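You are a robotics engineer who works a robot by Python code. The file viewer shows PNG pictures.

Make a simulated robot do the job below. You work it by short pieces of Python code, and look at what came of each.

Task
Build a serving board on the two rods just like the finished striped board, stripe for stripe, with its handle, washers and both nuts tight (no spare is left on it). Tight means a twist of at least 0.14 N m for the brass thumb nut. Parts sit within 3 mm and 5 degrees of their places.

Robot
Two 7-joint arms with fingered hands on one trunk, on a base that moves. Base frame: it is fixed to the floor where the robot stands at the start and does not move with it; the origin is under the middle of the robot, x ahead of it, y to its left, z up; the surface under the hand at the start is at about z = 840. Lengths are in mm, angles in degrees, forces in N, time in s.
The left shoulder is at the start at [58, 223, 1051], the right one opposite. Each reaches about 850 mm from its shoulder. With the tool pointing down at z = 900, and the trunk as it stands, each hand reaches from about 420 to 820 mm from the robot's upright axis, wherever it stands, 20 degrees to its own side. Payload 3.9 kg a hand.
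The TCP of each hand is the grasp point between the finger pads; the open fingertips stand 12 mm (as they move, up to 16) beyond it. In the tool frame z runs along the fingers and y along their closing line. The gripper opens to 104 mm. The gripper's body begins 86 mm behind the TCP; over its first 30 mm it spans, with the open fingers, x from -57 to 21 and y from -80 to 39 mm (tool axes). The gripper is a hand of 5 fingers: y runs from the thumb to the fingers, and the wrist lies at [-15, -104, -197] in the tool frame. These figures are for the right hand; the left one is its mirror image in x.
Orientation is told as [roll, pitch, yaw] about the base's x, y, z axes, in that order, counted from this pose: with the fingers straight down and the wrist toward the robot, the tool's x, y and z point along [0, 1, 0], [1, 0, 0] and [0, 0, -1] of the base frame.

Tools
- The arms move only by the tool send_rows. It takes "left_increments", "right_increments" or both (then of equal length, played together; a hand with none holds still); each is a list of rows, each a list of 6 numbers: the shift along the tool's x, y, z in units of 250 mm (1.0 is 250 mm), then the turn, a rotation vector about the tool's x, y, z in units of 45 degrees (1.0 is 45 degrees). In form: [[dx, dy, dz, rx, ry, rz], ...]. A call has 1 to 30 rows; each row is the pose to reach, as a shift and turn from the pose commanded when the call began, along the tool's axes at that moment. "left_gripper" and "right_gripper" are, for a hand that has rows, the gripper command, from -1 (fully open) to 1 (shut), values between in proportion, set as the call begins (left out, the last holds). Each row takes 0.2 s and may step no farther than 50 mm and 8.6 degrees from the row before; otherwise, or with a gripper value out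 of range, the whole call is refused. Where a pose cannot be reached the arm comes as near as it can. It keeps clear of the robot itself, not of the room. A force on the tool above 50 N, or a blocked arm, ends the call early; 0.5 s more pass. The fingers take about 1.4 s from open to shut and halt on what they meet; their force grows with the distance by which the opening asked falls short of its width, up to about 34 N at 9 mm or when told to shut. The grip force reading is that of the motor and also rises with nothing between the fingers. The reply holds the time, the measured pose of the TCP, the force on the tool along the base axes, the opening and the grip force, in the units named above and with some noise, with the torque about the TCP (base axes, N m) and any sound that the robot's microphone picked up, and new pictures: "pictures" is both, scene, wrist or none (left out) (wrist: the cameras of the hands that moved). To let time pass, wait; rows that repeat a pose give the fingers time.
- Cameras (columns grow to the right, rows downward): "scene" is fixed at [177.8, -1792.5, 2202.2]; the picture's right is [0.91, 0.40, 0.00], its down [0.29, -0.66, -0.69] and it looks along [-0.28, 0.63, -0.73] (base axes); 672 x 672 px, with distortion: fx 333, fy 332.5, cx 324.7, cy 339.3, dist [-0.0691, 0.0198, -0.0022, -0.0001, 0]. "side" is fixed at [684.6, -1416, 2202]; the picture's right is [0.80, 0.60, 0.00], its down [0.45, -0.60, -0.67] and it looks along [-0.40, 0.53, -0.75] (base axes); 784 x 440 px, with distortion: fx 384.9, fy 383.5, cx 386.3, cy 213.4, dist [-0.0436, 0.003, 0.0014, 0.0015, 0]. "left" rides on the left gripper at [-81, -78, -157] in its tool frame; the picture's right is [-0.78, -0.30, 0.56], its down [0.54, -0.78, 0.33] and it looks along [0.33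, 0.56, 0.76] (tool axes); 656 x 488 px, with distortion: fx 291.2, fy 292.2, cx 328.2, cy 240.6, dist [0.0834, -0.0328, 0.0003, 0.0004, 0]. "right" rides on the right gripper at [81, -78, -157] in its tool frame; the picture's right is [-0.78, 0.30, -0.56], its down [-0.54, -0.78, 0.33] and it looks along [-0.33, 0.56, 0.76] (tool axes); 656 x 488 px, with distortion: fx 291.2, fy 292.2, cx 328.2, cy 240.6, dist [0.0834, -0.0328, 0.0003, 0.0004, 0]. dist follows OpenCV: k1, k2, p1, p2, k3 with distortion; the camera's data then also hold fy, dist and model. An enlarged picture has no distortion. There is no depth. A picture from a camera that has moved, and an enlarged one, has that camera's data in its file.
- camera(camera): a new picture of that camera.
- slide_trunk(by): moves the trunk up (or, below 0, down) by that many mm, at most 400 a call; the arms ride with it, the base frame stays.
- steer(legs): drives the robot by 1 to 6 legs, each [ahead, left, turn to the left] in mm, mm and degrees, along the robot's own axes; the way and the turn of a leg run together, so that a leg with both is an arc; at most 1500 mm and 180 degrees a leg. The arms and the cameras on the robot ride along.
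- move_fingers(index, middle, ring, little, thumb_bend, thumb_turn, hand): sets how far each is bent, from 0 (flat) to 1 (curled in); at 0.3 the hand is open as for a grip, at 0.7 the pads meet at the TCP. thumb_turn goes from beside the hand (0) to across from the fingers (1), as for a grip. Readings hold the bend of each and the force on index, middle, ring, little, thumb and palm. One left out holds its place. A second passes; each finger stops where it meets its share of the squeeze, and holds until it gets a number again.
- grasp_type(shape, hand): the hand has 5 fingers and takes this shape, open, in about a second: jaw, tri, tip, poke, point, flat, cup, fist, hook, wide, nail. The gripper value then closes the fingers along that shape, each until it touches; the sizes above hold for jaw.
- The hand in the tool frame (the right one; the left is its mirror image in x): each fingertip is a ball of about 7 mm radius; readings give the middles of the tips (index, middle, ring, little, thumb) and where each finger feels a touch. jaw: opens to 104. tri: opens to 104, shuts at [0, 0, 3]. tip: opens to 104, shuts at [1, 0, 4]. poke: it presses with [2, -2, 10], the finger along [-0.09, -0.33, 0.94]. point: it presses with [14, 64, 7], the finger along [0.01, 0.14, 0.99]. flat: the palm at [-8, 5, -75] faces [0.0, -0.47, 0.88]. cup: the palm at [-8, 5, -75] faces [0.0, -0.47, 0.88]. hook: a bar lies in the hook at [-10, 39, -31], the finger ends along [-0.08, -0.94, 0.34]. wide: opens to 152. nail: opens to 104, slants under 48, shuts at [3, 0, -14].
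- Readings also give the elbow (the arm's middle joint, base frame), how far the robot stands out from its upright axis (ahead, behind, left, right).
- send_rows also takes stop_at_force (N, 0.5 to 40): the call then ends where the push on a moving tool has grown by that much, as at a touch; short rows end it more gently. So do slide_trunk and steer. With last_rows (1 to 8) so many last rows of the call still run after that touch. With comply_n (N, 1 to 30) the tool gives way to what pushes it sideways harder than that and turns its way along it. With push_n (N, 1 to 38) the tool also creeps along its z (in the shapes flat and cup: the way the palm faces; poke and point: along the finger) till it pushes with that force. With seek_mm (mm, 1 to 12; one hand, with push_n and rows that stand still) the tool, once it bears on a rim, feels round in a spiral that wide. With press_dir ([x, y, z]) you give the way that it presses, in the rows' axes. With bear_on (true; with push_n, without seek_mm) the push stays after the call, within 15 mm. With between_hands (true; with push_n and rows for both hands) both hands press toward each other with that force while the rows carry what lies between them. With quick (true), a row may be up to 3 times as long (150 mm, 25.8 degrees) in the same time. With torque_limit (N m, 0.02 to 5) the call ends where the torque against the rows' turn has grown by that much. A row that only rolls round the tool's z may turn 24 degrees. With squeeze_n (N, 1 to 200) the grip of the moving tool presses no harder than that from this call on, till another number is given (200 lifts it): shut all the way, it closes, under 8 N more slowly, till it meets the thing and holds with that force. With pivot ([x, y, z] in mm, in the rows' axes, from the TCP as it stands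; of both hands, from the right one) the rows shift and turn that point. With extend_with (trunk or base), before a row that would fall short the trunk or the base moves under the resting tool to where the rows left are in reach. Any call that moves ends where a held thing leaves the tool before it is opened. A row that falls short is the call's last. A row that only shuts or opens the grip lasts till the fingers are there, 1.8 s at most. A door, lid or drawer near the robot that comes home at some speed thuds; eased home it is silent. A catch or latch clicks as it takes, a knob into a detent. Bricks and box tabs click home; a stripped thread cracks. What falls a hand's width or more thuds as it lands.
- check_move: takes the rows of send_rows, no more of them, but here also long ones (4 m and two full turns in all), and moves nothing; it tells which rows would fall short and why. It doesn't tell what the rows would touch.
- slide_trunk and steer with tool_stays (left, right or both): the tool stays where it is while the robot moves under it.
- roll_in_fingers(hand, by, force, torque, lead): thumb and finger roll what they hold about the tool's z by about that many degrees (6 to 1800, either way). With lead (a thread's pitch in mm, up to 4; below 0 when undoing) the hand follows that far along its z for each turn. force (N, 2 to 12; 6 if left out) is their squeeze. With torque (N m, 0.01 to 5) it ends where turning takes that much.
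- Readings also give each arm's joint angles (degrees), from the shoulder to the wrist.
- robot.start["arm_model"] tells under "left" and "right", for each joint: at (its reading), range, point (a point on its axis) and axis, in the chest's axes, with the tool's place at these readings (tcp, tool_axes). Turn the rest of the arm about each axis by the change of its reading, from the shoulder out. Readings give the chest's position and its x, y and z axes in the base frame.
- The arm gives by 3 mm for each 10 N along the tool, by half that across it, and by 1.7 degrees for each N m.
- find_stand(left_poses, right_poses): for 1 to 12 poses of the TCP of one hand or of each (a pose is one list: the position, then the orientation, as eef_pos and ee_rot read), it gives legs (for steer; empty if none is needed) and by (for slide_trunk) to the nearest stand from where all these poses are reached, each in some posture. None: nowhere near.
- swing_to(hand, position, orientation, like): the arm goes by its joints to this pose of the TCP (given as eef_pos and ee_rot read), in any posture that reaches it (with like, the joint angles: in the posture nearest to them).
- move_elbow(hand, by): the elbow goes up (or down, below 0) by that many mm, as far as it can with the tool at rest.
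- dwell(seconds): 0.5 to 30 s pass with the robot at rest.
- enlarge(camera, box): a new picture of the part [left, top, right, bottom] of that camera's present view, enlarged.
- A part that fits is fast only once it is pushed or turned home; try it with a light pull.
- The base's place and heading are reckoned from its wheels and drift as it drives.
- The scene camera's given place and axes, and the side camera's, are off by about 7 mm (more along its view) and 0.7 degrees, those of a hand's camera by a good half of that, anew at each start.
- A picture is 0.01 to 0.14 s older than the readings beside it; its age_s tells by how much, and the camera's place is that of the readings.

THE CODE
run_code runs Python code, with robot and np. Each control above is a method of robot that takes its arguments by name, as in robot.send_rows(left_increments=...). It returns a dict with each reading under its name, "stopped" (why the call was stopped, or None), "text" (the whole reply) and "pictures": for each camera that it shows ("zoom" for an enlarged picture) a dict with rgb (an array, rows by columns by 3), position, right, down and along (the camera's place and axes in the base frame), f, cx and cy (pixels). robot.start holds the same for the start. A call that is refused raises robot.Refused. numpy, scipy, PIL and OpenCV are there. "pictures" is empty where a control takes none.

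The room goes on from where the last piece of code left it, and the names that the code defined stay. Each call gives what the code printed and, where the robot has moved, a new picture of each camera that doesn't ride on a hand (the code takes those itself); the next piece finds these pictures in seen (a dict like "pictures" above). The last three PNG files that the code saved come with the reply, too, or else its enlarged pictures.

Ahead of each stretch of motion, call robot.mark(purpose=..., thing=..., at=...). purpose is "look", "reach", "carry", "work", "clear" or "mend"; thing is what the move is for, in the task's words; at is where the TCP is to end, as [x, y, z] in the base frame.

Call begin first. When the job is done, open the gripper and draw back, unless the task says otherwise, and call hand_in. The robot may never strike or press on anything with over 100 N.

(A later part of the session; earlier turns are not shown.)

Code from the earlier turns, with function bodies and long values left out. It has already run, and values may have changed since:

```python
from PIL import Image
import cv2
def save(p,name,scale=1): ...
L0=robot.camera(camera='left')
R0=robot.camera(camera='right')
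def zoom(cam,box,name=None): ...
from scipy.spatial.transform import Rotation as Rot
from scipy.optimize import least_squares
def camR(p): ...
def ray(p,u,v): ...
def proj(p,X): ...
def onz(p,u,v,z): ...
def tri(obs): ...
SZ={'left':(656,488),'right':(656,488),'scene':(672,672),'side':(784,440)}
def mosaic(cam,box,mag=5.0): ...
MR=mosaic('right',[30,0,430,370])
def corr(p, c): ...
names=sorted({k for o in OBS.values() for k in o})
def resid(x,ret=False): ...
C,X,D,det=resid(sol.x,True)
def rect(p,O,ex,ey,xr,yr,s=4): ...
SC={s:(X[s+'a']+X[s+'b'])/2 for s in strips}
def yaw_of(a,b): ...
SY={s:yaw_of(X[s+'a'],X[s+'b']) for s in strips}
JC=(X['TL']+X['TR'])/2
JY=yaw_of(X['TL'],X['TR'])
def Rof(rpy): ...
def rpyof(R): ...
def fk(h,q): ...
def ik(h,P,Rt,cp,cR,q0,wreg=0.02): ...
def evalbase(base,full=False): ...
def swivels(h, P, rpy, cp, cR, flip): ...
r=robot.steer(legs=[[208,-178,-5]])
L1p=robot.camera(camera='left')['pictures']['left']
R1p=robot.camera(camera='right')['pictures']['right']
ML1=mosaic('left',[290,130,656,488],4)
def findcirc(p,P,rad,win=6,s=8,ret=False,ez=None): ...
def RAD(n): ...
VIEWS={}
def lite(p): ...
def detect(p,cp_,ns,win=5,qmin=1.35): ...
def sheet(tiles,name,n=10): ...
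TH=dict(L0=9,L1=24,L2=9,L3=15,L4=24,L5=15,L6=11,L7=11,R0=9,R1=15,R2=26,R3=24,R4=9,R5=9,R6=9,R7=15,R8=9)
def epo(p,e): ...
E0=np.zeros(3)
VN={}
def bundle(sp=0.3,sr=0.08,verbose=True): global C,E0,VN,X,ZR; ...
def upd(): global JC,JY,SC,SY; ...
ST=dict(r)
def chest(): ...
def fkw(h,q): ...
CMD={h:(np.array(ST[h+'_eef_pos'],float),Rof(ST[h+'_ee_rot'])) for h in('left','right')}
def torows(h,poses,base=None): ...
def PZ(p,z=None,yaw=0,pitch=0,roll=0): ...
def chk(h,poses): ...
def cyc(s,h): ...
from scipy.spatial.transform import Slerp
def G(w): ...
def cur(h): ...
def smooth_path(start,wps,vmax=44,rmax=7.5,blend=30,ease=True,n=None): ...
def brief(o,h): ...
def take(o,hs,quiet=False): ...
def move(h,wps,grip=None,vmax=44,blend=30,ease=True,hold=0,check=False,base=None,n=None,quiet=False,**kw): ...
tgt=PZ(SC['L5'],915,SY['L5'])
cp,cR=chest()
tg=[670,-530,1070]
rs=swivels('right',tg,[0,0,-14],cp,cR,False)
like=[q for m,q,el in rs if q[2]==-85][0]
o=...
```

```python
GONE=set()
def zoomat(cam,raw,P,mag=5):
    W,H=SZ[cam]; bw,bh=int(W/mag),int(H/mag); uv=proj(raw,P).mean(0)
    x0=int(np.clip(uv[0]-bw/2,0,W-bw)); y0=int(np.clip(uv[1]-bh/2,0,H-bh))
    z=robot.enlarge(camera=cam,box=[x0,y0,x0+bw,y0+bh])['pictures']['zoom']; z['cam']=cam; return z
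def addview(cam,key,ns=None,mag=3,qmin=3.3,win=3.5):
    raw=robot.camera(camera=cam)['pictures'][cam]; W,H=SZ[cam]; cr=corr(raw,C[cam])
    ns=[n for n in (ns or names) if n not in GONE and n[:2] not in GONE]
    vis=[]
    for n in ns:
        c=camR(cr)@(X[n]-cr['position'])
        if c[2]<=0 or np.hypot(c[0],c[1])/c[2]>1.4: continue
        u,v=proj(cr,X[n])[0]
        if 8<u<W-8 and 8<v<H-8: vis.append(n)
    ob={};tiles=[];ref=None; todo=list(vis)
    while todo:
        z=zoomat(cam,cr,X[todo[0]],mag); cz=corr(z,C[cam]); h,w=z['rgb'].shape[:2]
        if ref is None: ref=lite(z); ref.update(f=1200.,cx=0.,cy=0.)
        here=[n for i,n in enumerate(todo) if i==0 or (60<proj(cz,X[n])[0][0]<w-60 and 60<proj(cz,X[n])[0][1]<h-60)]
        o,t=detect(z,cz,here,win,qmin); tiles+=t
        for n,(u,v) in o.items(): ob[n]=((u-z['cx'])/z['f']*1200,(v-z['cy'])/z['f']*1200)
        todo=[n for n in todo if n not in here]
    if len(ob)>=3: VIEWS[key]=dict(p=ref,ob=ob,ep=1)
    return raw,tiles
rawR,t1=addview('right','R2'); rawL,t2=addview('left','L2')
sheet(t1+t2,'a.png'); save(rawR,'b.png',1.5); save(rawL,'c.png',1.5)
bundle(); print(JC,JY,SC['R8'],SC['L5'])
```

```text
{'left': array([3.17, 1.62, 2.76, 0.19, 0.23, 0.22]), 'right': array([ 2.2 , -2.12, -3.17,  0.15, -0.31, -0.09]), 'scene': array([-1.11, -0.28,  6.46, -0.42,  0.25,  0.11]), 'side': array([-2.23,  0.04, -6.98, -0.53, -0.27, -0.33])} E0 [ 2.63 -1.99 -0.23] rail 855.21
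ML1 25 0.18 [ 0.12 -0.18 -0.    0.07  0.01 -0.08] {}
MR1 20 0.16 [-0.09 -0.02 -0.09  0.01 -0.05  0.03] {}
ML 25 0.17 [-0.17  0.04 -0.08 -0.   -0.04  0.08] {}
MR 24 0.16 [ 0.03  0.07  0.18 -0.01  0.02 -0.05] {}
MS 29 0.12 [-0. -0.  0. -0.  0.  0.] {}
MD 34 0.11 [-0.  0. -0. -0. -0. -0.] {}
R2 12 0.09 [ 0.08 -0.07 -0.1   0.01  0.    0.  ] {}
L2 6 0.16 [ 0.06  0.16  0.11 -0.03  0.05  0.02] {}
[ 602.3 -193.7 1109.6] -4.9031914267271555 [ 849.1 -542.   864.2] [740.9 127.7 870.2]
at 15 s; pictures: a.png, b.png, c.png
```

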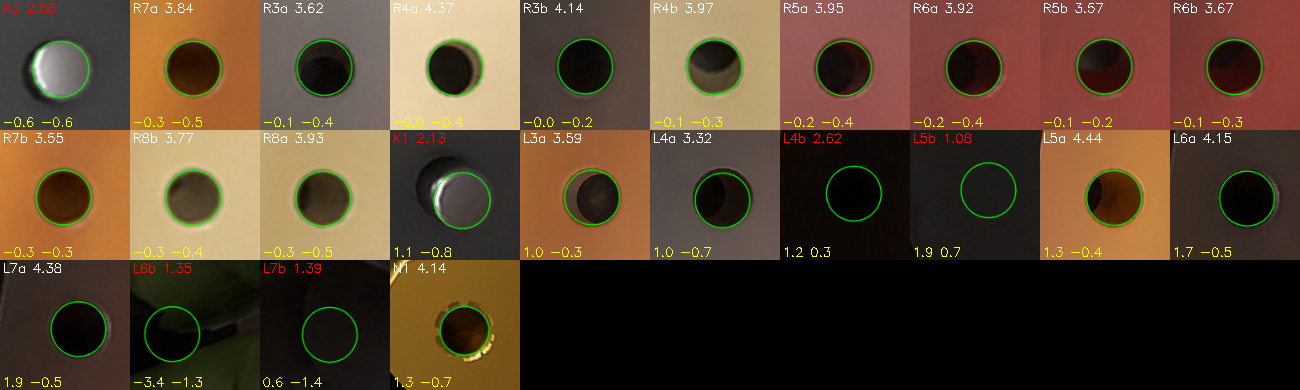

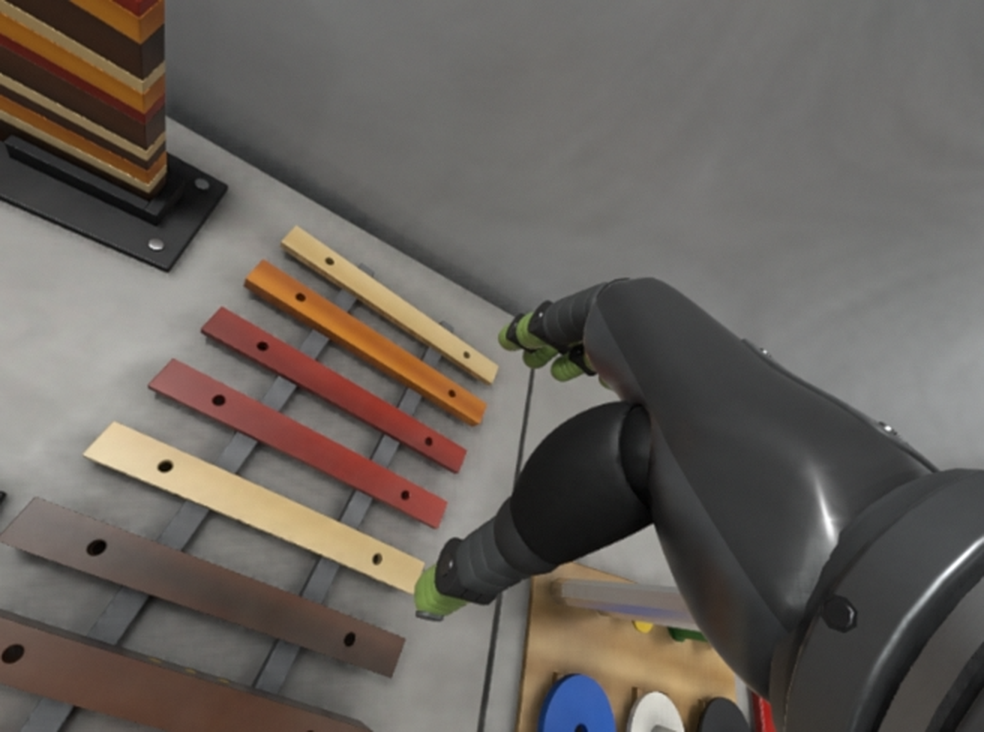

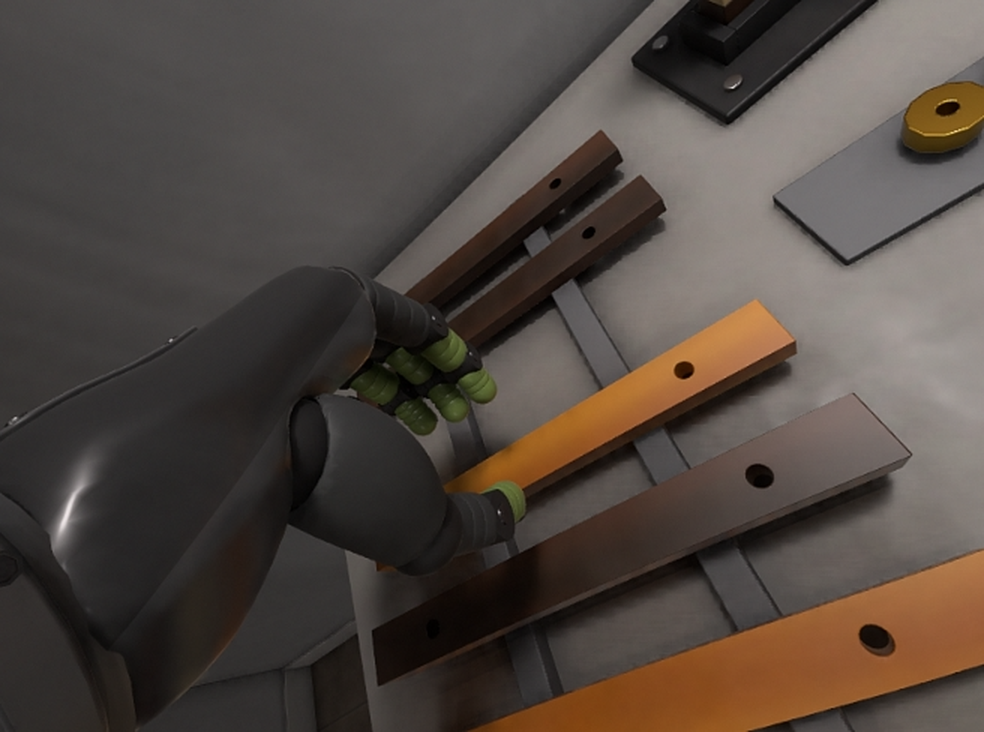

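```python
def gz(s): return ZR+max(TH[s]/2,TH[s]-8)+2.9
s='R8'
robot.mark(purpose='reach',thing='cream strip',at=[*SC[s][:2].round(1).tolist(),round(gz(s),1)])
o=move('right',[PZ(SC[s]+[-25,6,0],945,SY[s]),PZ(SC[s],898,SY[s])],grip=G(36),check=True)
print(SC[s],SY[s],ST['right_fingertips'],ST['chest position'])
rawR,t1=addview('right','R3',qmin=2.8,win=4.5); sheet(t1,'a.png'); save(rawR,'b.png',1.5)
zz=zoom('scene',[500,330,590,420],'c.png')
```

```text
r t=17.2 pos=[847.3, -540.6, 900.0] rot=[0.1, 0.1, -13.9] F=[0.6, 0.1, -0.6] T=[0.02, 0.03, 0.0] w=34.4 ff=[0.1, 0.0, 0.0, 0.0, 0.0, 0.0] el=[450.4, -595.8, 1164.7] q=[73, 33, -86, 53, 57, -47, 42] stop=None
[ 849.1 -542.   864.2] -14.060985739831688 [[6.3, 25.1, 3.6], [-10.6, 24.9, 3.5], [-26.5, 26.2, 0.2], [-42.3, 28.1, -12.0], [-0.5, -24.7, 2.6]] [173.5, -182.7, 1249.2]
at 17 s; pictures: scene, side, a.png, b.png, c.png
```

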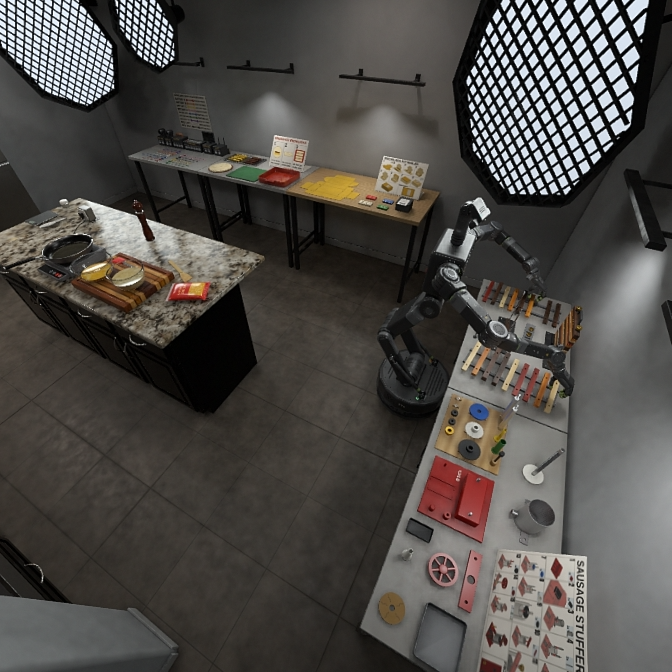

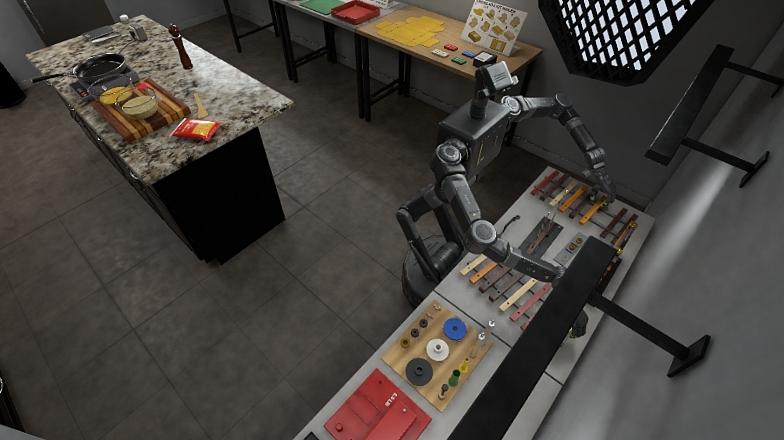

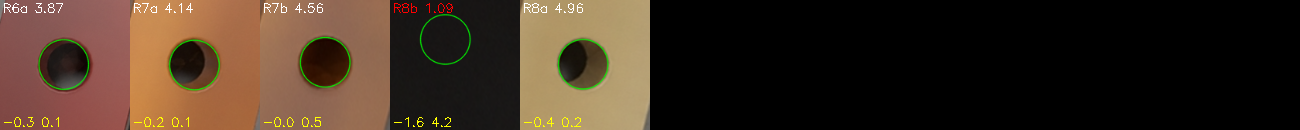

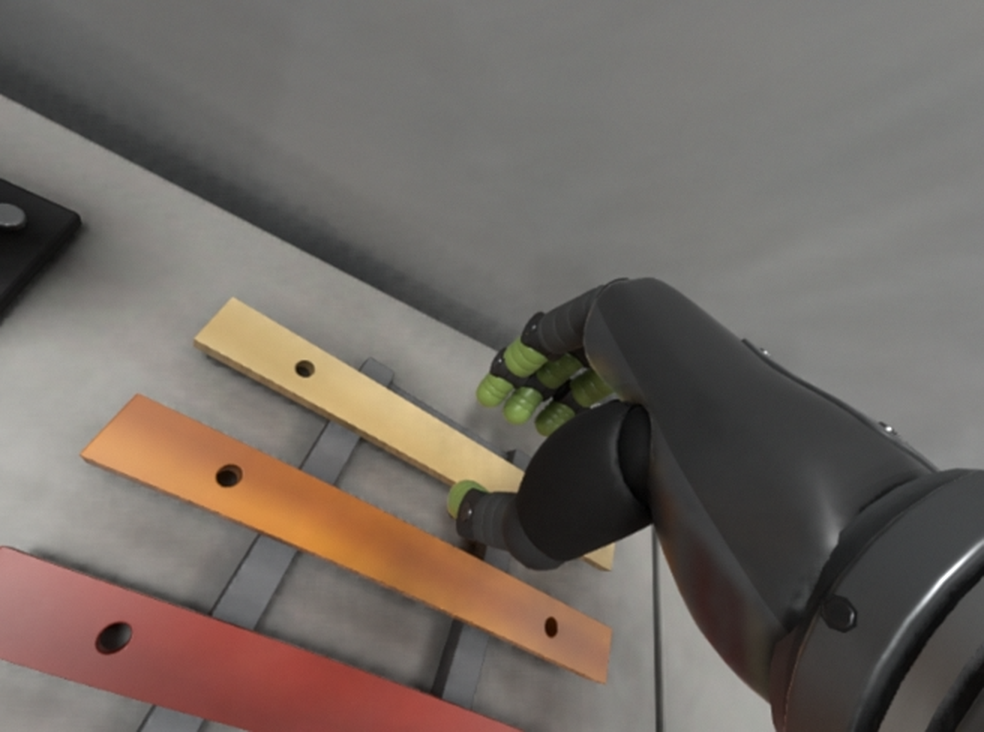

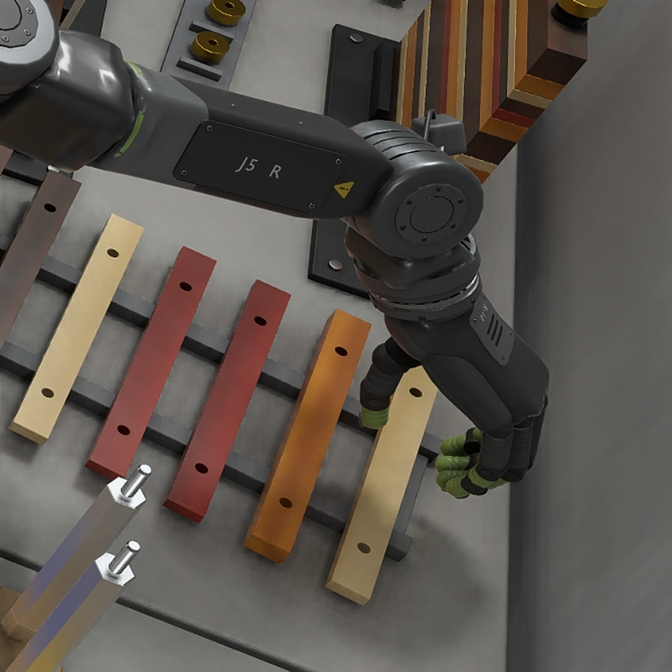

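```python
zh=mosaic('right',[280,170,460,400],4); czh=corr(zh,C['right'])
p,R=cur('right')
def grid(im,xr,yr,s,step=10):
    im=im.copy()
    for x in np.arange(np.ceil(xr[0]/step)*step,xr[1],step):
        u=int((x-xr[0])*s); cv2.line(im,(u,0),(u,im.shape[0]),(0,200,255),1) ; cv2.putText(im,str(int(x)),(u+2,12),0,0.4,(255,255,0),1)
    for y in np.arange(np.ceil(yr[0]/step)*step,yr[1],step):
        v=int((yr[1]-y)*s); cv2.line(im,(0,v),(im.shape[1],v),(0,200,255),1); cv2.putText(im,str(int(y)),(2,v-2),0,0.4,(255,255,0),1)
    return im
im=rect(czh,p+R@[6,0,0],R[:,1],-R[:,2],(-80,80),(-20,70),6)
zs2=epo(corr(zoom('scene',[545,360,590,405]),C['scene']),E0)
im2=rect(zs2,p+R@[-10,0,0],R[:,1],-R[:,2],(-80,80),(-20,70),6)
Image.fromarray(np.vstack([grid(im,(-80,80),(-20,70),6),grid(im2,(-80,80),(-20,70),6)])).save('a.png'); save(zh,'b.png'); save(zs2,'c.png')
```

```text
at 17 s; pictures: a.png, b.png, c.png
```

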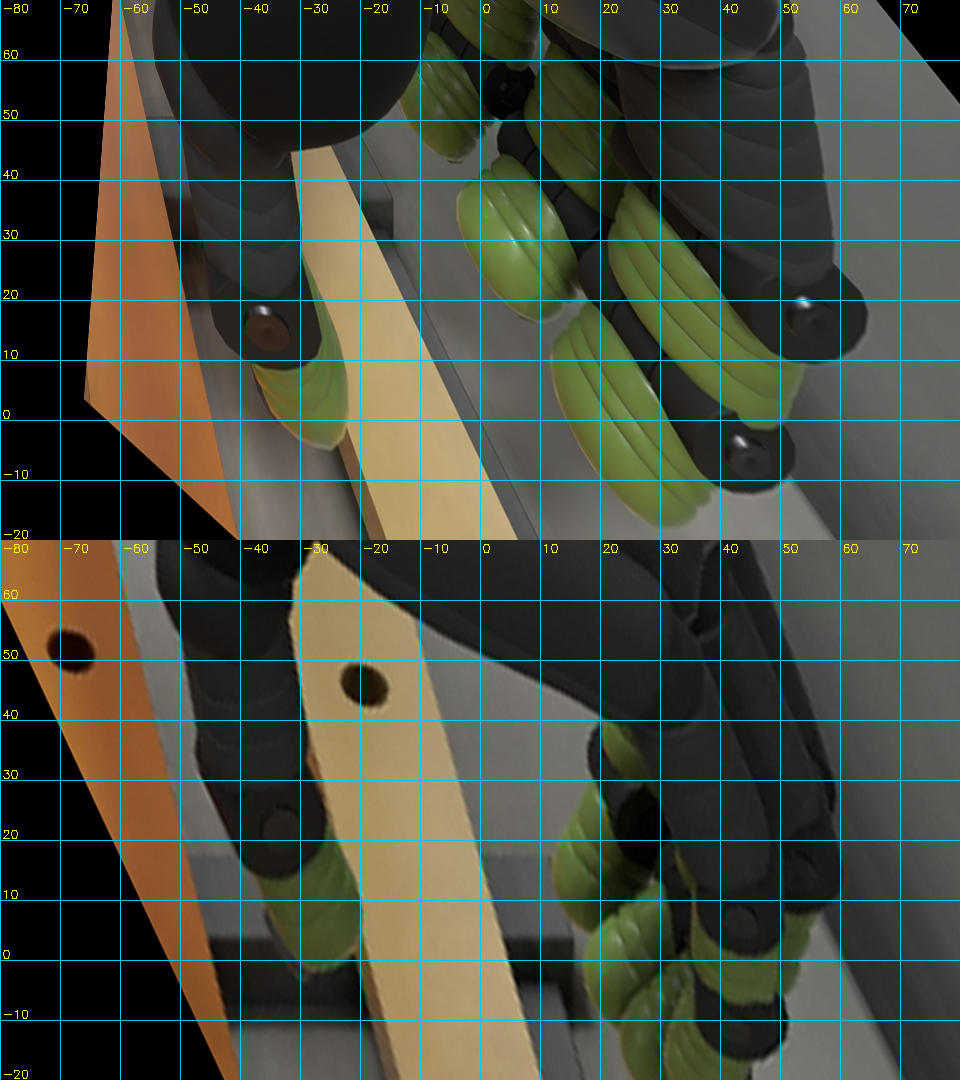

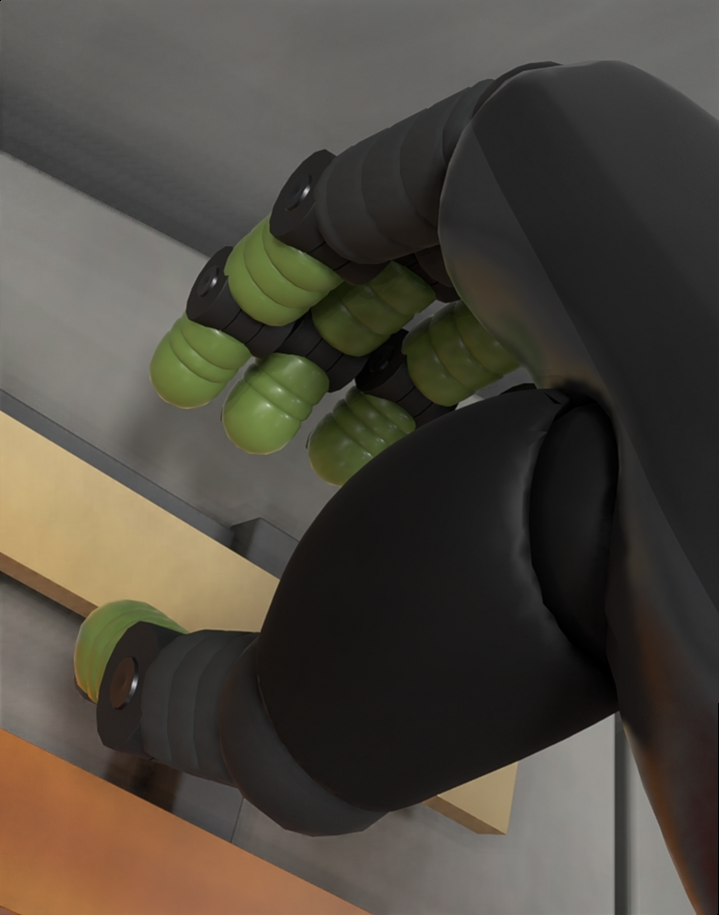

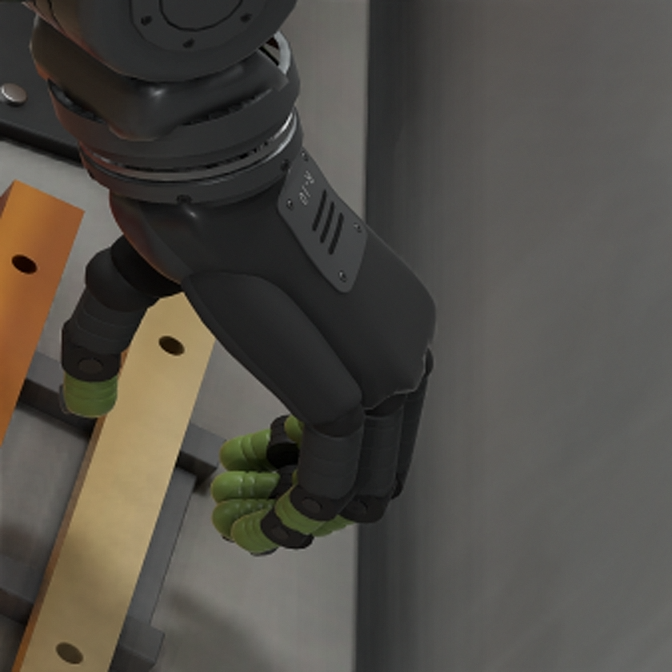

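```python
bundle(verbose=False); print(SC['R8'],SY['R8'],ZR)
def nrm(yaw): return np.array([np.cos(np.radians(yaw)),np.sin(np.radians(yaw)),0])
def lng(yaw): return np.array([-np.sin(np.radians(yaw)),np.cos(np.radians(yaw)),0])
s='R8'
g=SC[s]+nrm(SY[s])*0.8
o=move('right',[PZ(g,885,SY[s]),PZ(g,gz(s),SY[s])],vmax=12,blend=3,stop_at_force=4)
print(g,gz(s))
```

```text
[ 849.1 -542.   864.1] -14.04823742451226 855.1270408204336
r t=19.3 pos=[851.0, -542.5, 861.4] rot=[0.1, 0.1, -14.5] F=[0.7, -0.2, 0.5] T=[0.03, 0.0, -0.02] w=35.9 ff=[0.1, 0.1, 0.0, 0.0, 0.1, 0.0] el=[456.2, -570.5, 1151.6] q=[70, 28, -86, 45, 58, -42, 40] stop=None
[ 849.9 -542.2  864.1] 862.5270408204336
at 19 s; pictures: scene, side
```

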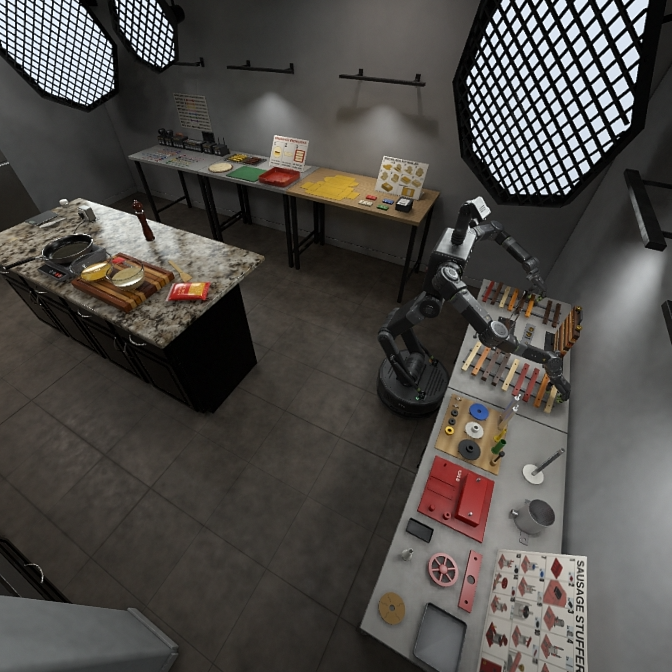

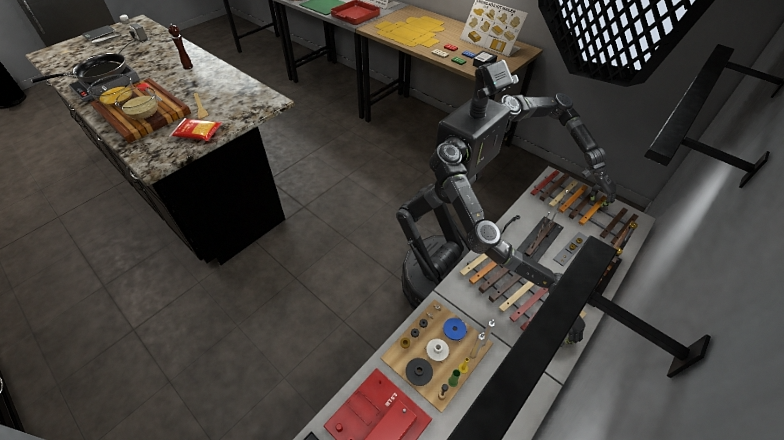

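```python
o=move('right',[PZ(SC[s]+nrm(SY[s])*0.5,gz(s)-0.3,SY[s])],grip=1,n=1,ease=False,hold=3,squeeze_n=15)
print(ST['right_fingertips'],ST['right_gripper_force']); print(o['text'][:900])
rawR=robot.camera(camera='right')['pictures']['right']; save(rawR,'a.png',1.5)
zh=mosaic('right',[80,170,420,400],3); czh=corr(zh,C['right'])
p,R=cur('right')
im=rect(czh,[p[0],p[1],ZR+9],R[:,0],R[:,1],(-130,130),(-30,30),5); Image.fromarray(grid(im,(-130,130),(-30,30),5)).save('b.png')
```

```text
r t=20.6 pos=[850.3, -542.0, 861.0] rot=[0.0, 0.1, -14.0] F=[-0.6, -0.7, 0.2] T=[0.0, -0.02, 0.02] w=18.0 ff=[9.1, 2.7, 2.2, 0.0, 14.0, 0.0] el=[455.8, -573.0, 1149.3] q=[70, 29, -86, 45, 58, -42, 39] stop=None
[[5.7, 14.8, 4.0], [-11.1, 15.2, 3.4], [-27.6, 14.2, 1.0], [-42.3, 10.5, -11.7], [1.2, -18.4, 3.3]] 14.9
time: 20.6
left_eef_pos: [738.1, 129.3, 916.5]
left_ee_rot: [-0.4, -0.1, -9.7]
left_wrist_force: [-0.3, -0.4, -0.8]
left_mean force: [-0.02, 0.02, 0.06]
left_torque: [0.02, -0.01, -0.02]
left_gripper_width: 35.8
left_gripper_force: 0.0
left_shape: jaw
left_bend: [0.56, 0.56, 0.56, 0.56, 0.56, 1.0]
left_finger forces: [0.0, 0.1, 0.0, 0.0, 0.0, 0.1]
left_fingertips: [[-6.1, 24.5, 3.7], [11.2, 25.3, 3.3], [27.3, 26.2, 0.1], [42.5, 26.8, -11.8], [0.6, -26.1, 2.4]]
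left_joint angles: [62.8, 67.1, -79.9, 97.1, 55.4, -44.0, 37.5]
left_elbow: [385.7, 319.5, 1186.3]
right_eef_pos: [850.3, -542.0, 861.0]
right_ee_rot: [0.0, 0.1, -14.0]
right_wrist_force: [-0.6, -0.7, 0.2]
right_mean force: [-0.29, 0.23, 0.28]
right_torque: [0.0, -0.02, 0.02]
right_gripper_width: 18.0
right_gripper_force: 14.9
right_shape: jaw
right_bend: [0.63, 0.64, 0.65, 0.68, 0.61, 1.0]
right_finger forces: [9.1, 2.7, 2.2, 0.0,
at 21 s; pictures: scene, side, a.png, b.png
```

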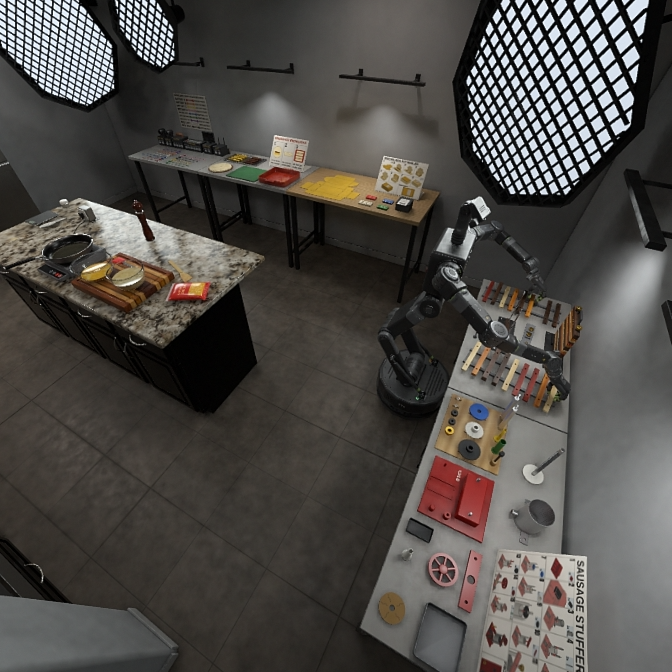

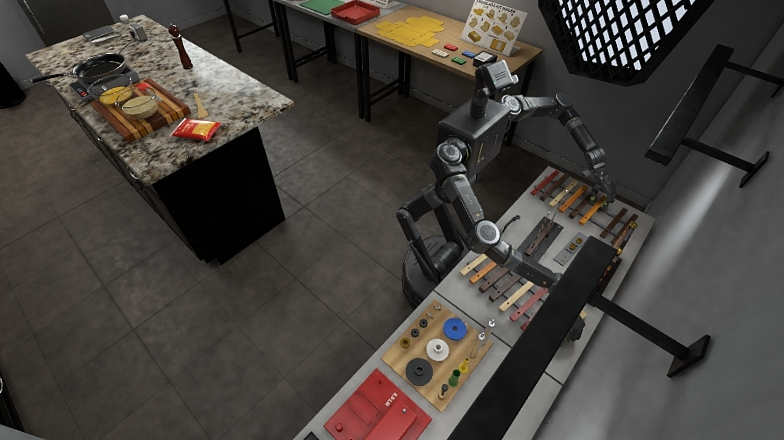

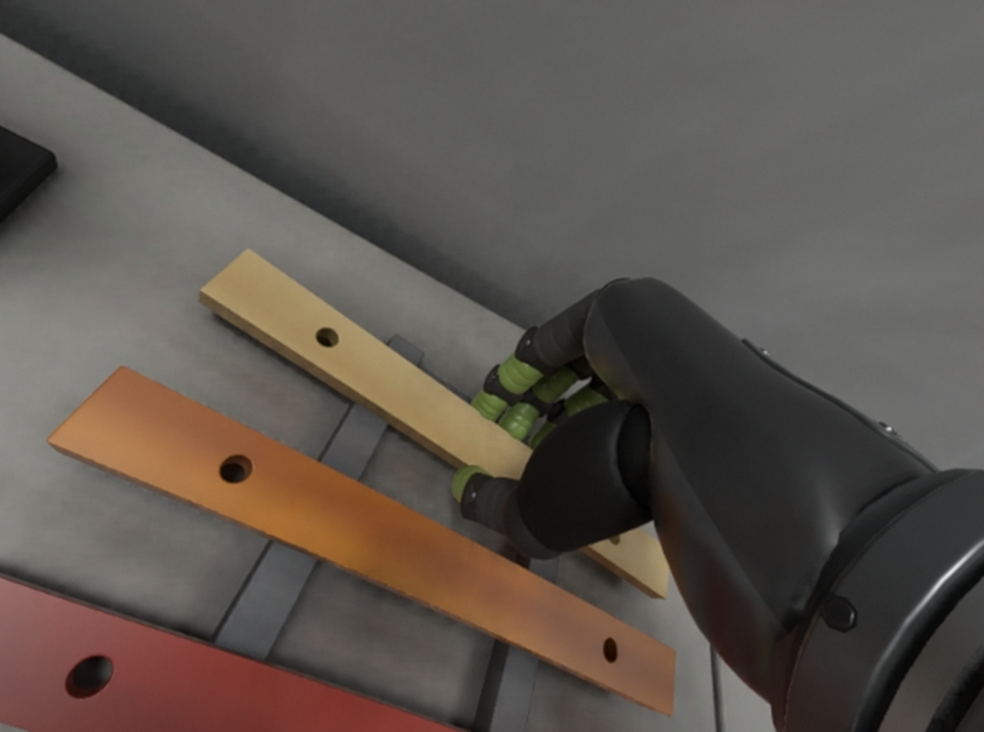

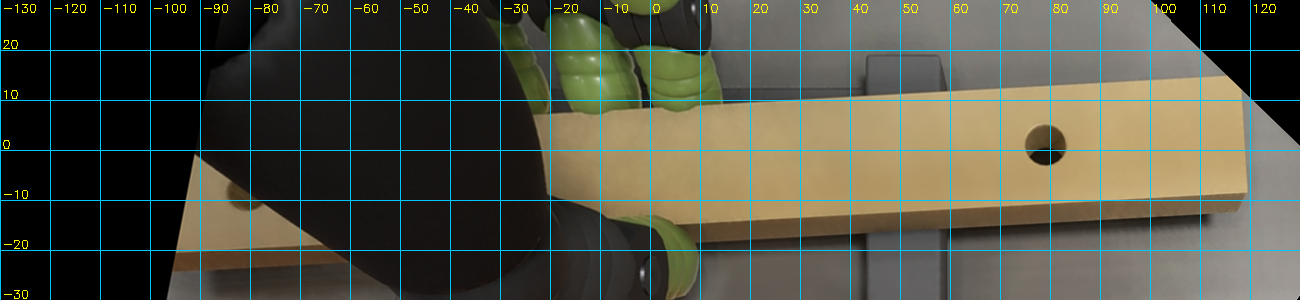

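```python
np.set_printoptions(precision=3)
for h,pic,rd in(('right',rawR,ST),('right',R1p,r),('right',R0['pictures']['right'],robot.start),('left',L1p,r),('left',L0['pictures']['left'],robot.start)):
    Rt=Rof(rd[h+'_ee_rot']); print(h,Rt.T@(pic['position']-np.array(rd[h+'_eef_pos'])),np.degrees(Rot.from_matrix(Rt.T@Rot.from_matrix(camR(pic).T).as_matrix()).as_rotvec()))
np.set_printoptions(precision=1)
# strip width and length from calibrated views
for pp,ss in((corr(ML1,C['left']+VN['ML1']),('L3','R5','R7')),(epo(corr(MR,C['right']+VN['MR']),E0),('R1','R0'))):
    for s_ in ss:
        im=rect(pp,SC[s_],lng(SY[s_]),-nrm(SY[s_]),(-135,135),(-18,18),10).astype(np.float32)
        seg=im[:,1900:2080] if s_[0]=='R' else im[:,600:800]
        g=np.linalg.norm(np.diff(seg.mean(1),axis=0),axis=1); ys=18-(np.arange(len(g))+.5)/10
        gx=np.linalg.norm(np.diff(im[130:230].mean(0),axis=0),axis=1); xs=-135+(np.arange(len(gx))+.5)/10
        pk=lambda g,ys:[round(float(ys[i]),1) for i in range(1,len(g)-1) if g[i]>=g[i-1] and g[i]>g[i+1] and g[i]>0.3*g.max()]
        print(s_,pk(g,ys),pk(gx,xs))
```

```text
right [  79.869  -80.48  -157.96 ] [-38.584  38.415 143.514]
right [  78.382  -79.362 -157.563] [-38.634  38.412 143.686]
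right [  79.954  -80.378 -158.682] [-38.741  38.357 143.595]
left [ -81.594  -78.042 -157.25 ] [ -38.594  -38.572 -143.67 ]
left [ -81.722  -80.161 -157.56 ] [ -38.537  -38.543 -143.569]
L3 [11.9, -11.9] [-126.0, -120.0, -119.0, -84.0, -76.2, 76.2, 83.6, 119.8]
R5 [12.2, 11.8, -11.9] [75.8, 83.9, 119.2, 119.7, 120.2, 120.8, 121.4]
R7 [11.8, -11.9] [75.9, 83.9, 119.8, 120.3, 122.4]
R1 [11.8, -12.1] [-71.8, 76.1, 83.9, 119.8, 122.4]
R0 [15.6, 11.8, -11.9] [-73.5, -70.7, 75.9, 77.3, 83.9, 119.8]
at 21 s; pictures: none, as the robot has not moved
```

```python
np.set_printoptions(precision=2)
pl=robot.camera(camera='left')['pictures']['left']; print(pl['position'],VIEWS['L2']['p']['position'],ST['left_eef_pos'])
Rt=Rof(ST['left_ee_rot']); print(Rt.T@(pl['position']-np.array(ST['left_eef_pos'])))
CT={'right':(np.array([81,-78,-157.]),Rot.from_rotvec(np.radians([-38.6,38.45,143.6])).as_matrix()),'left':(np.array([-81,-78,-157.]),Rot.from_rotvec(np.radians([-38.6,-38.45,-143.6])).as_matrix())}
def toolof(p,h):
    Rc=Rot.from_matrix(camR(p).T).as_matrix(); Rt=Rc@CT[h][1].T
    return np.array(p['position'])-Rt@CT[h][0],Rt
def curc(h):
    return toolof(robot.camera(camera=h)['pictures'][h],h)
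for h in('left','right'):
    a=curc(h); print(h,a[0],rpyof(a[1]),ST[h+'_eef_pos'],ST[h+'_ee_rot'])
HW=11.93
def strip_model(h,T):
    sg=1 if h=='right' else -1; P=[];Dn=[]   # strip frame = tool-like: x along, y across, z down; origin top centre
    for x in np.arange(16,118,3.):
        P+=[[sg*x,-HW,0],[sg*x,HW,0]];Dn+=[[1,0,0]]*2
        if x>22: P.append([sg*x,-HW,T]);Dn.append([1,0,0])
    for y in np.arange(-10,10.1,2): P.append([sg*119.9,y,0]);Dn.append([0,1,0])
    for x in np.arange(-117,-84,2.5): P+=[[sg*x,-HW,0],[sg*x,-HW,T]];Dn+=[[1,0,0]]*2
    for y in np.arange(-10,0,2): P.append([-sg*119.9,y,0]);Dn.append([0,1,0])
    for a in np.arange(0,360,12):
        c,s_=np.cos(np.radians(a)),np.sin(np.radians(a)); P.append([sg*80+3.93*c,3.93*s_,0]);Dn.append([-s_,c,0])
    return np.array(P,float),np.array(Dn,float)
def samp(img,uv): 
    sh=uv.shape[:-1]; uv=uv.reshape(1,-1,2).astype(np.float32)
    return np.concatenate([cv2.remap(img,uv[:,i:i+30000,0],uv[:,i:i+30000,1],cv2.INTER_LINEAR) for i in range(0,uv.shape[1],30000)],1).reshape(*sh,-1)
def fit_edges(cz,tool,P,Dn,x0,sig,coarse=None,name=None,wins=(7,4,2.5,2)):
    tp,tR=tool; img=cv2.GaussianBlur(np.sqrt(np.asarray(cz['rgb']).astype(np.float32)),(0,0),0.9)
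    def W(x,Q): return (Q@Rot.from_rotvec(np.radians(x[3:])).as_matrix().T+x[:3])@tR.T+tp
    def geo(x):
        uv=proj(cz,W(x,P)); t=proj(cz,W(x,P+0.3*Dn))-uv; t/=np.linalg.norm(t,axis=1)[:,None]; return uv,np.c_[-t[:,1],t[:,0]]
    x=np.array(x0,float)
    if coarse:
        best=(-1,None)
        for dx in coarse[0]:
            for dy in coarse[1]:
                for dr in coarse[2]:
                    xx=np.array(x0)+[dx,dy,0,0,0,dr]; uv,n=geo(xx)
                    v=samp(img,np.stack([uv+2*n,uv-2*n])); sc=np.sqrt(np.linalg.norm(v[0]-v[1],axis=1)).clip(0,1.6).mean()
                    if sc>best[0]: best=(sc,xx)
        x=best[1]
    for w in wins:
        uv,n=geo(x); ts=np.arange(-w-1,w+1.01,0.25)
        pr=samp(img,uv[:,None]+ts[None,:,None]*n[:,None]); g=np.linalg.norm(pr[:,4:]-pr[:,:-4],axis=2); tt=ts[2:-2]
        k=(g*np.exp(-(tt/(1.5*w))**2)).argmax(1); gm=g[np.arange(len(k)),k]; ok=(gm>0.12)&(k>0)&(k<len(tt)-1)
        tg=uv+tt[k][:,None]*n
        f=lambda xx:np.r_[(((proj(cz,W(xx,P))-tg)*n).sum(1)/0.5)[ok],(xx-x0)/sig]
        x=least_squares(f,x,loss='cauchy').x
    e=((proj(cz,W(x,P))-tg)*n).sum(1); inl=ok&(np.abs(e)<0.9)
    if name:
        v=np.asarray(cz['rgb']).copy()
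        for q,i in zip(proj(cz,W(x,P)),inl): cv2.circle(v,(int(q[0]*16),int(q[1]*16)),20,(0,255,255) if i else (255,0,255),-1,cv2.LINE_AA,4)
        Image.fromarray(v).save(name)
    return x,inl.mean()
def inhand(h,T,x0,coarse=True,name='a.png',sig=(3,3,1.5,2,2,4)):
    z=mosaic(h,[110,150,460,420] if h=='right' else [196,150,546,420],2.7); cz=corr(z,C[h]); tool=toolof(z,h)
    P,Dn=strip_model(h,T); sg=1 if h=='right' else -1
    co=(np.arange(-2,2.1,1),np.arange(-5,5.1,0.8),np.arange(-6,6.1,0.5)) if coarse else None
    x,fr=fit_edges(cz,tool,P,Dn,np.array(x0,float),np.array(sig,float),co,name)
    print('inhand',h,x.round(2),'inliers',round(fr,2)); return x,tool,cz
tl=curc('right'); x0=np.r_[tl[1].T@(SC['R8']-tl[0]),0,0,0]; print(x0)
xh,tl,cz=inhand('right',9,x0)
```

```text
[ 647.    63.5 1073.1] [ 647.2   62.7 1074.1] [738.1, 129.3, 916.5]
[ -81.3   -78.44 -156.17]
left [737.84 129.56 916.01] [-0.26 -0.2  -9.59] [738.1, 129.3, 916.5] [-0.4, -0.1, -9.7]
right [ 847.66 -542.47  861.96] [ -0.03   0.13 -13.92] [850.3, -542.0, 861.0] [0.0, 0.1, -14.0]
[ 0.84  1.25 -2.16  0.    0.    0.  ]
inhand right [ 0.28 -0.7  -1.73  0.79  0.02  3.3 ] inliers 0.99
at 21 s; pictures: a.png
```

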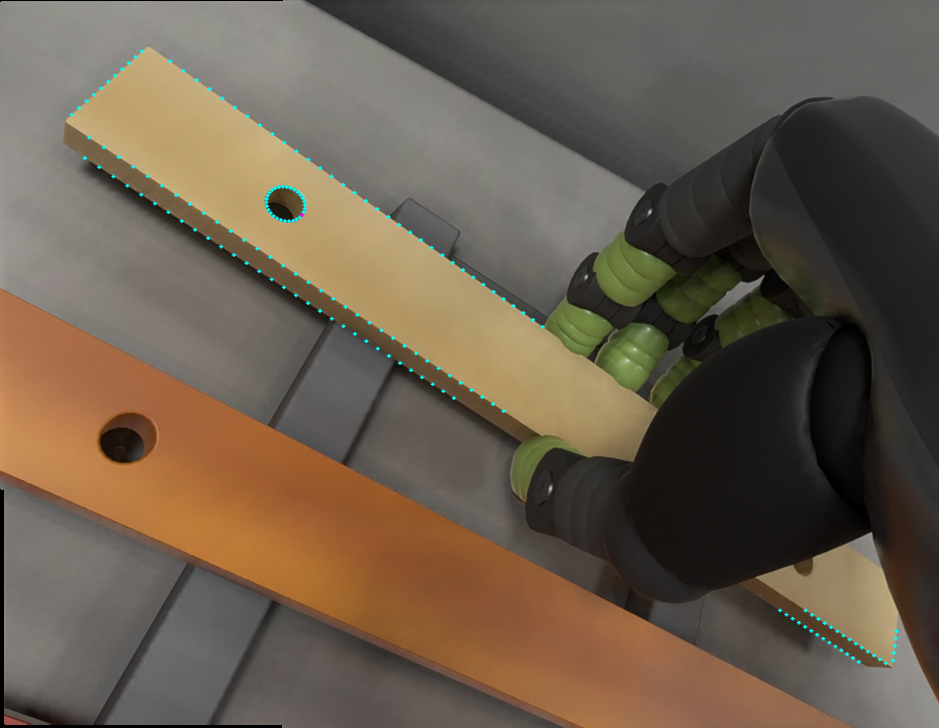

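```python
np.set_printoptions(precision=1)
cur=curc
def toolfor(xh,top,yaw):
    Rt=Rof([0,0,yaw])@Rot.from_rotvec(np.radians(xh[3:])).as_matrix().T
    return (np.array(top,float)-Rt@xh[:3],Rt)
def stripw(xh,tool):
    return tool[0]+tool[1]@xh[:3], tool[1]@Rot.from_rotvec(np.radians(xh[3:])).as_matrix()
def handpts(h):
    sg=1 if h=='right' else -1; Pp=[]
    for x in(14,0,-15,-35,-52):
        for y,z in((34,8),(15,10),(45,-30),(50,-60),(20,-100),(-20,-130)): Pp.append([sg*x,y,z])
    for y,z in((-26,10),(-48,-20),(-58,-60),(-60,-100)): Pp+=[[sg*12,y,z],[-sg*12,y,z]]
    for d in np.array(np.meshgrid([-22,22],[-22,22],[-22,15])).reshape(3,-1).T: Pp.append(np.array([sg*81,-78,-157])+d)
    for a in np.arange(0,360,45):
        for c in([-15,-75,-150],[-15,-104,-197]): Pp.append(np.array([sg*c[0],c[1],c[2]])+[55*np.cos(np.radians(a)),50*np.sin(np.radians(a)),0])
    return np.array(Pp,float)
KC=(X['K1']+X['K3'])/2+35*nrm(JY)
def clear(h,ps,xh=None,T=9,skip=0):
    # least distance of hand and strip to the rods and to the finished board along a path
    dn=[]
    for a,b in zip(ps[:-1],ps[1:]):
        for t in (0.25,.5,.75,1): dn.append((a[0]+(b[0]-a[0])*t,b[1]))
    m=[1e9,1e9,1e9]
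    for p,R in dn:
        Q=handpts(h)@R.T+p
        sets=[Q]
        if xh is not None:
            o,Rs=stripw(xh,(p,R)); sets.append(np.array([[x,y,T] for x in np.arange(-120,121,8) for y in(-12,0,12)])@Rs.T+o)
        for i,S_ in enumerate(sets):
            for k in('TL','TR'):
                d=np.hypot(np.linalg.norm(S_[:,:2]-X[k][:2],axis=1),(S_[:,2]-X[k][2]).clip(0)).min()-3; m[i]=min(m[i],d)
            L=S_-KC; d=np.linalg.norm(np.c_[(np.abs(L@nrm(JY))-13).clip(0),(np.abs(L@lng(JY))-120).clip(0),(S_[:,2]-1130).clip(0)],axis=1).min(); m[2]=min(m[2],d)
    return np.round(m).tolist()
ZT=lambda: JC[2]
def carry_wps(h,s,xh,tl):
    T=TH[s]; sg=1 if h=='left' else -1; o,Rs=stripw(xh,tl); y0=rpyof(Rs)[2]
    up=(tl[0]+[0,0,38],tl[1])
    side=JC+lng(JY)*sg*232+nrm(JY)*np.clip((o-JC)@nrm(JY)*0.35,-15,70); side[2]=ZT()+T+30
    over=JC+lng(JY)*sg*25; over[2]=ZT()+T+26
    fin=JC.copy(); fin[2]=ZT()+T+12
    return [up,toolfor(xh,side,(y0+2*JY)/3),toolfor(xh,over,JY),toolfor(xh,fin,JY)]
w=carry_wps('right',s,xh,tl); ps=smooth_path(tl,w,blend=45); print(len(ps),clear('right',[tl]+ps,xh,9))
robot.mark(purpose='carry',thing='cream strip',at=w[-1][0].round(1).tolist())
o=move('right',w,blend=45,check=True,base=tl,hold=1); GONE.add(s)
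xh,tl,cz=inhand('right',9,xh)
def holes_err(xh,tl,T):
    o,Rs=stripw(xh,tl); out=[]
    for sx,k in((80,'TL'),(-80,'TR')):
        d=o+Rs@[sx,0,T]-X[k]; out.append(np.array([d@nrm(JY),d@lng(JY),d[2]]))
    return np.array(out),rpyof(Rs)
print(holes_err(xh,tl,9))
```

```text
16 [22.0, 9.0, 62.0]
r t=24.4 pos=[603.7, -194.2, 1127.4] rot=[-0.2, -0.9, -1.4] F=[-0.6, 0.2, -0.1] T=[-0.02, -0.02, 0.01] w=17.1 ff=[9.5, 3.2, 2.3, 0.0, 14.7, 0.1] el=[501.1, -512.5, 1293.1] q=[97, 16, -83, 116, 62, -98, 92] stop=None
inhand right [ 0.6 -0.7 -1.7  0.4 -0.7  2.3] inliers 0.94
(array([[-3.4, -1.1, 10. ],
       [-0.6, -1.2, 12.4]]), array([-0.9, -0.6, -3.9]))
at 24 s; pictures: scene, side, a.png
```

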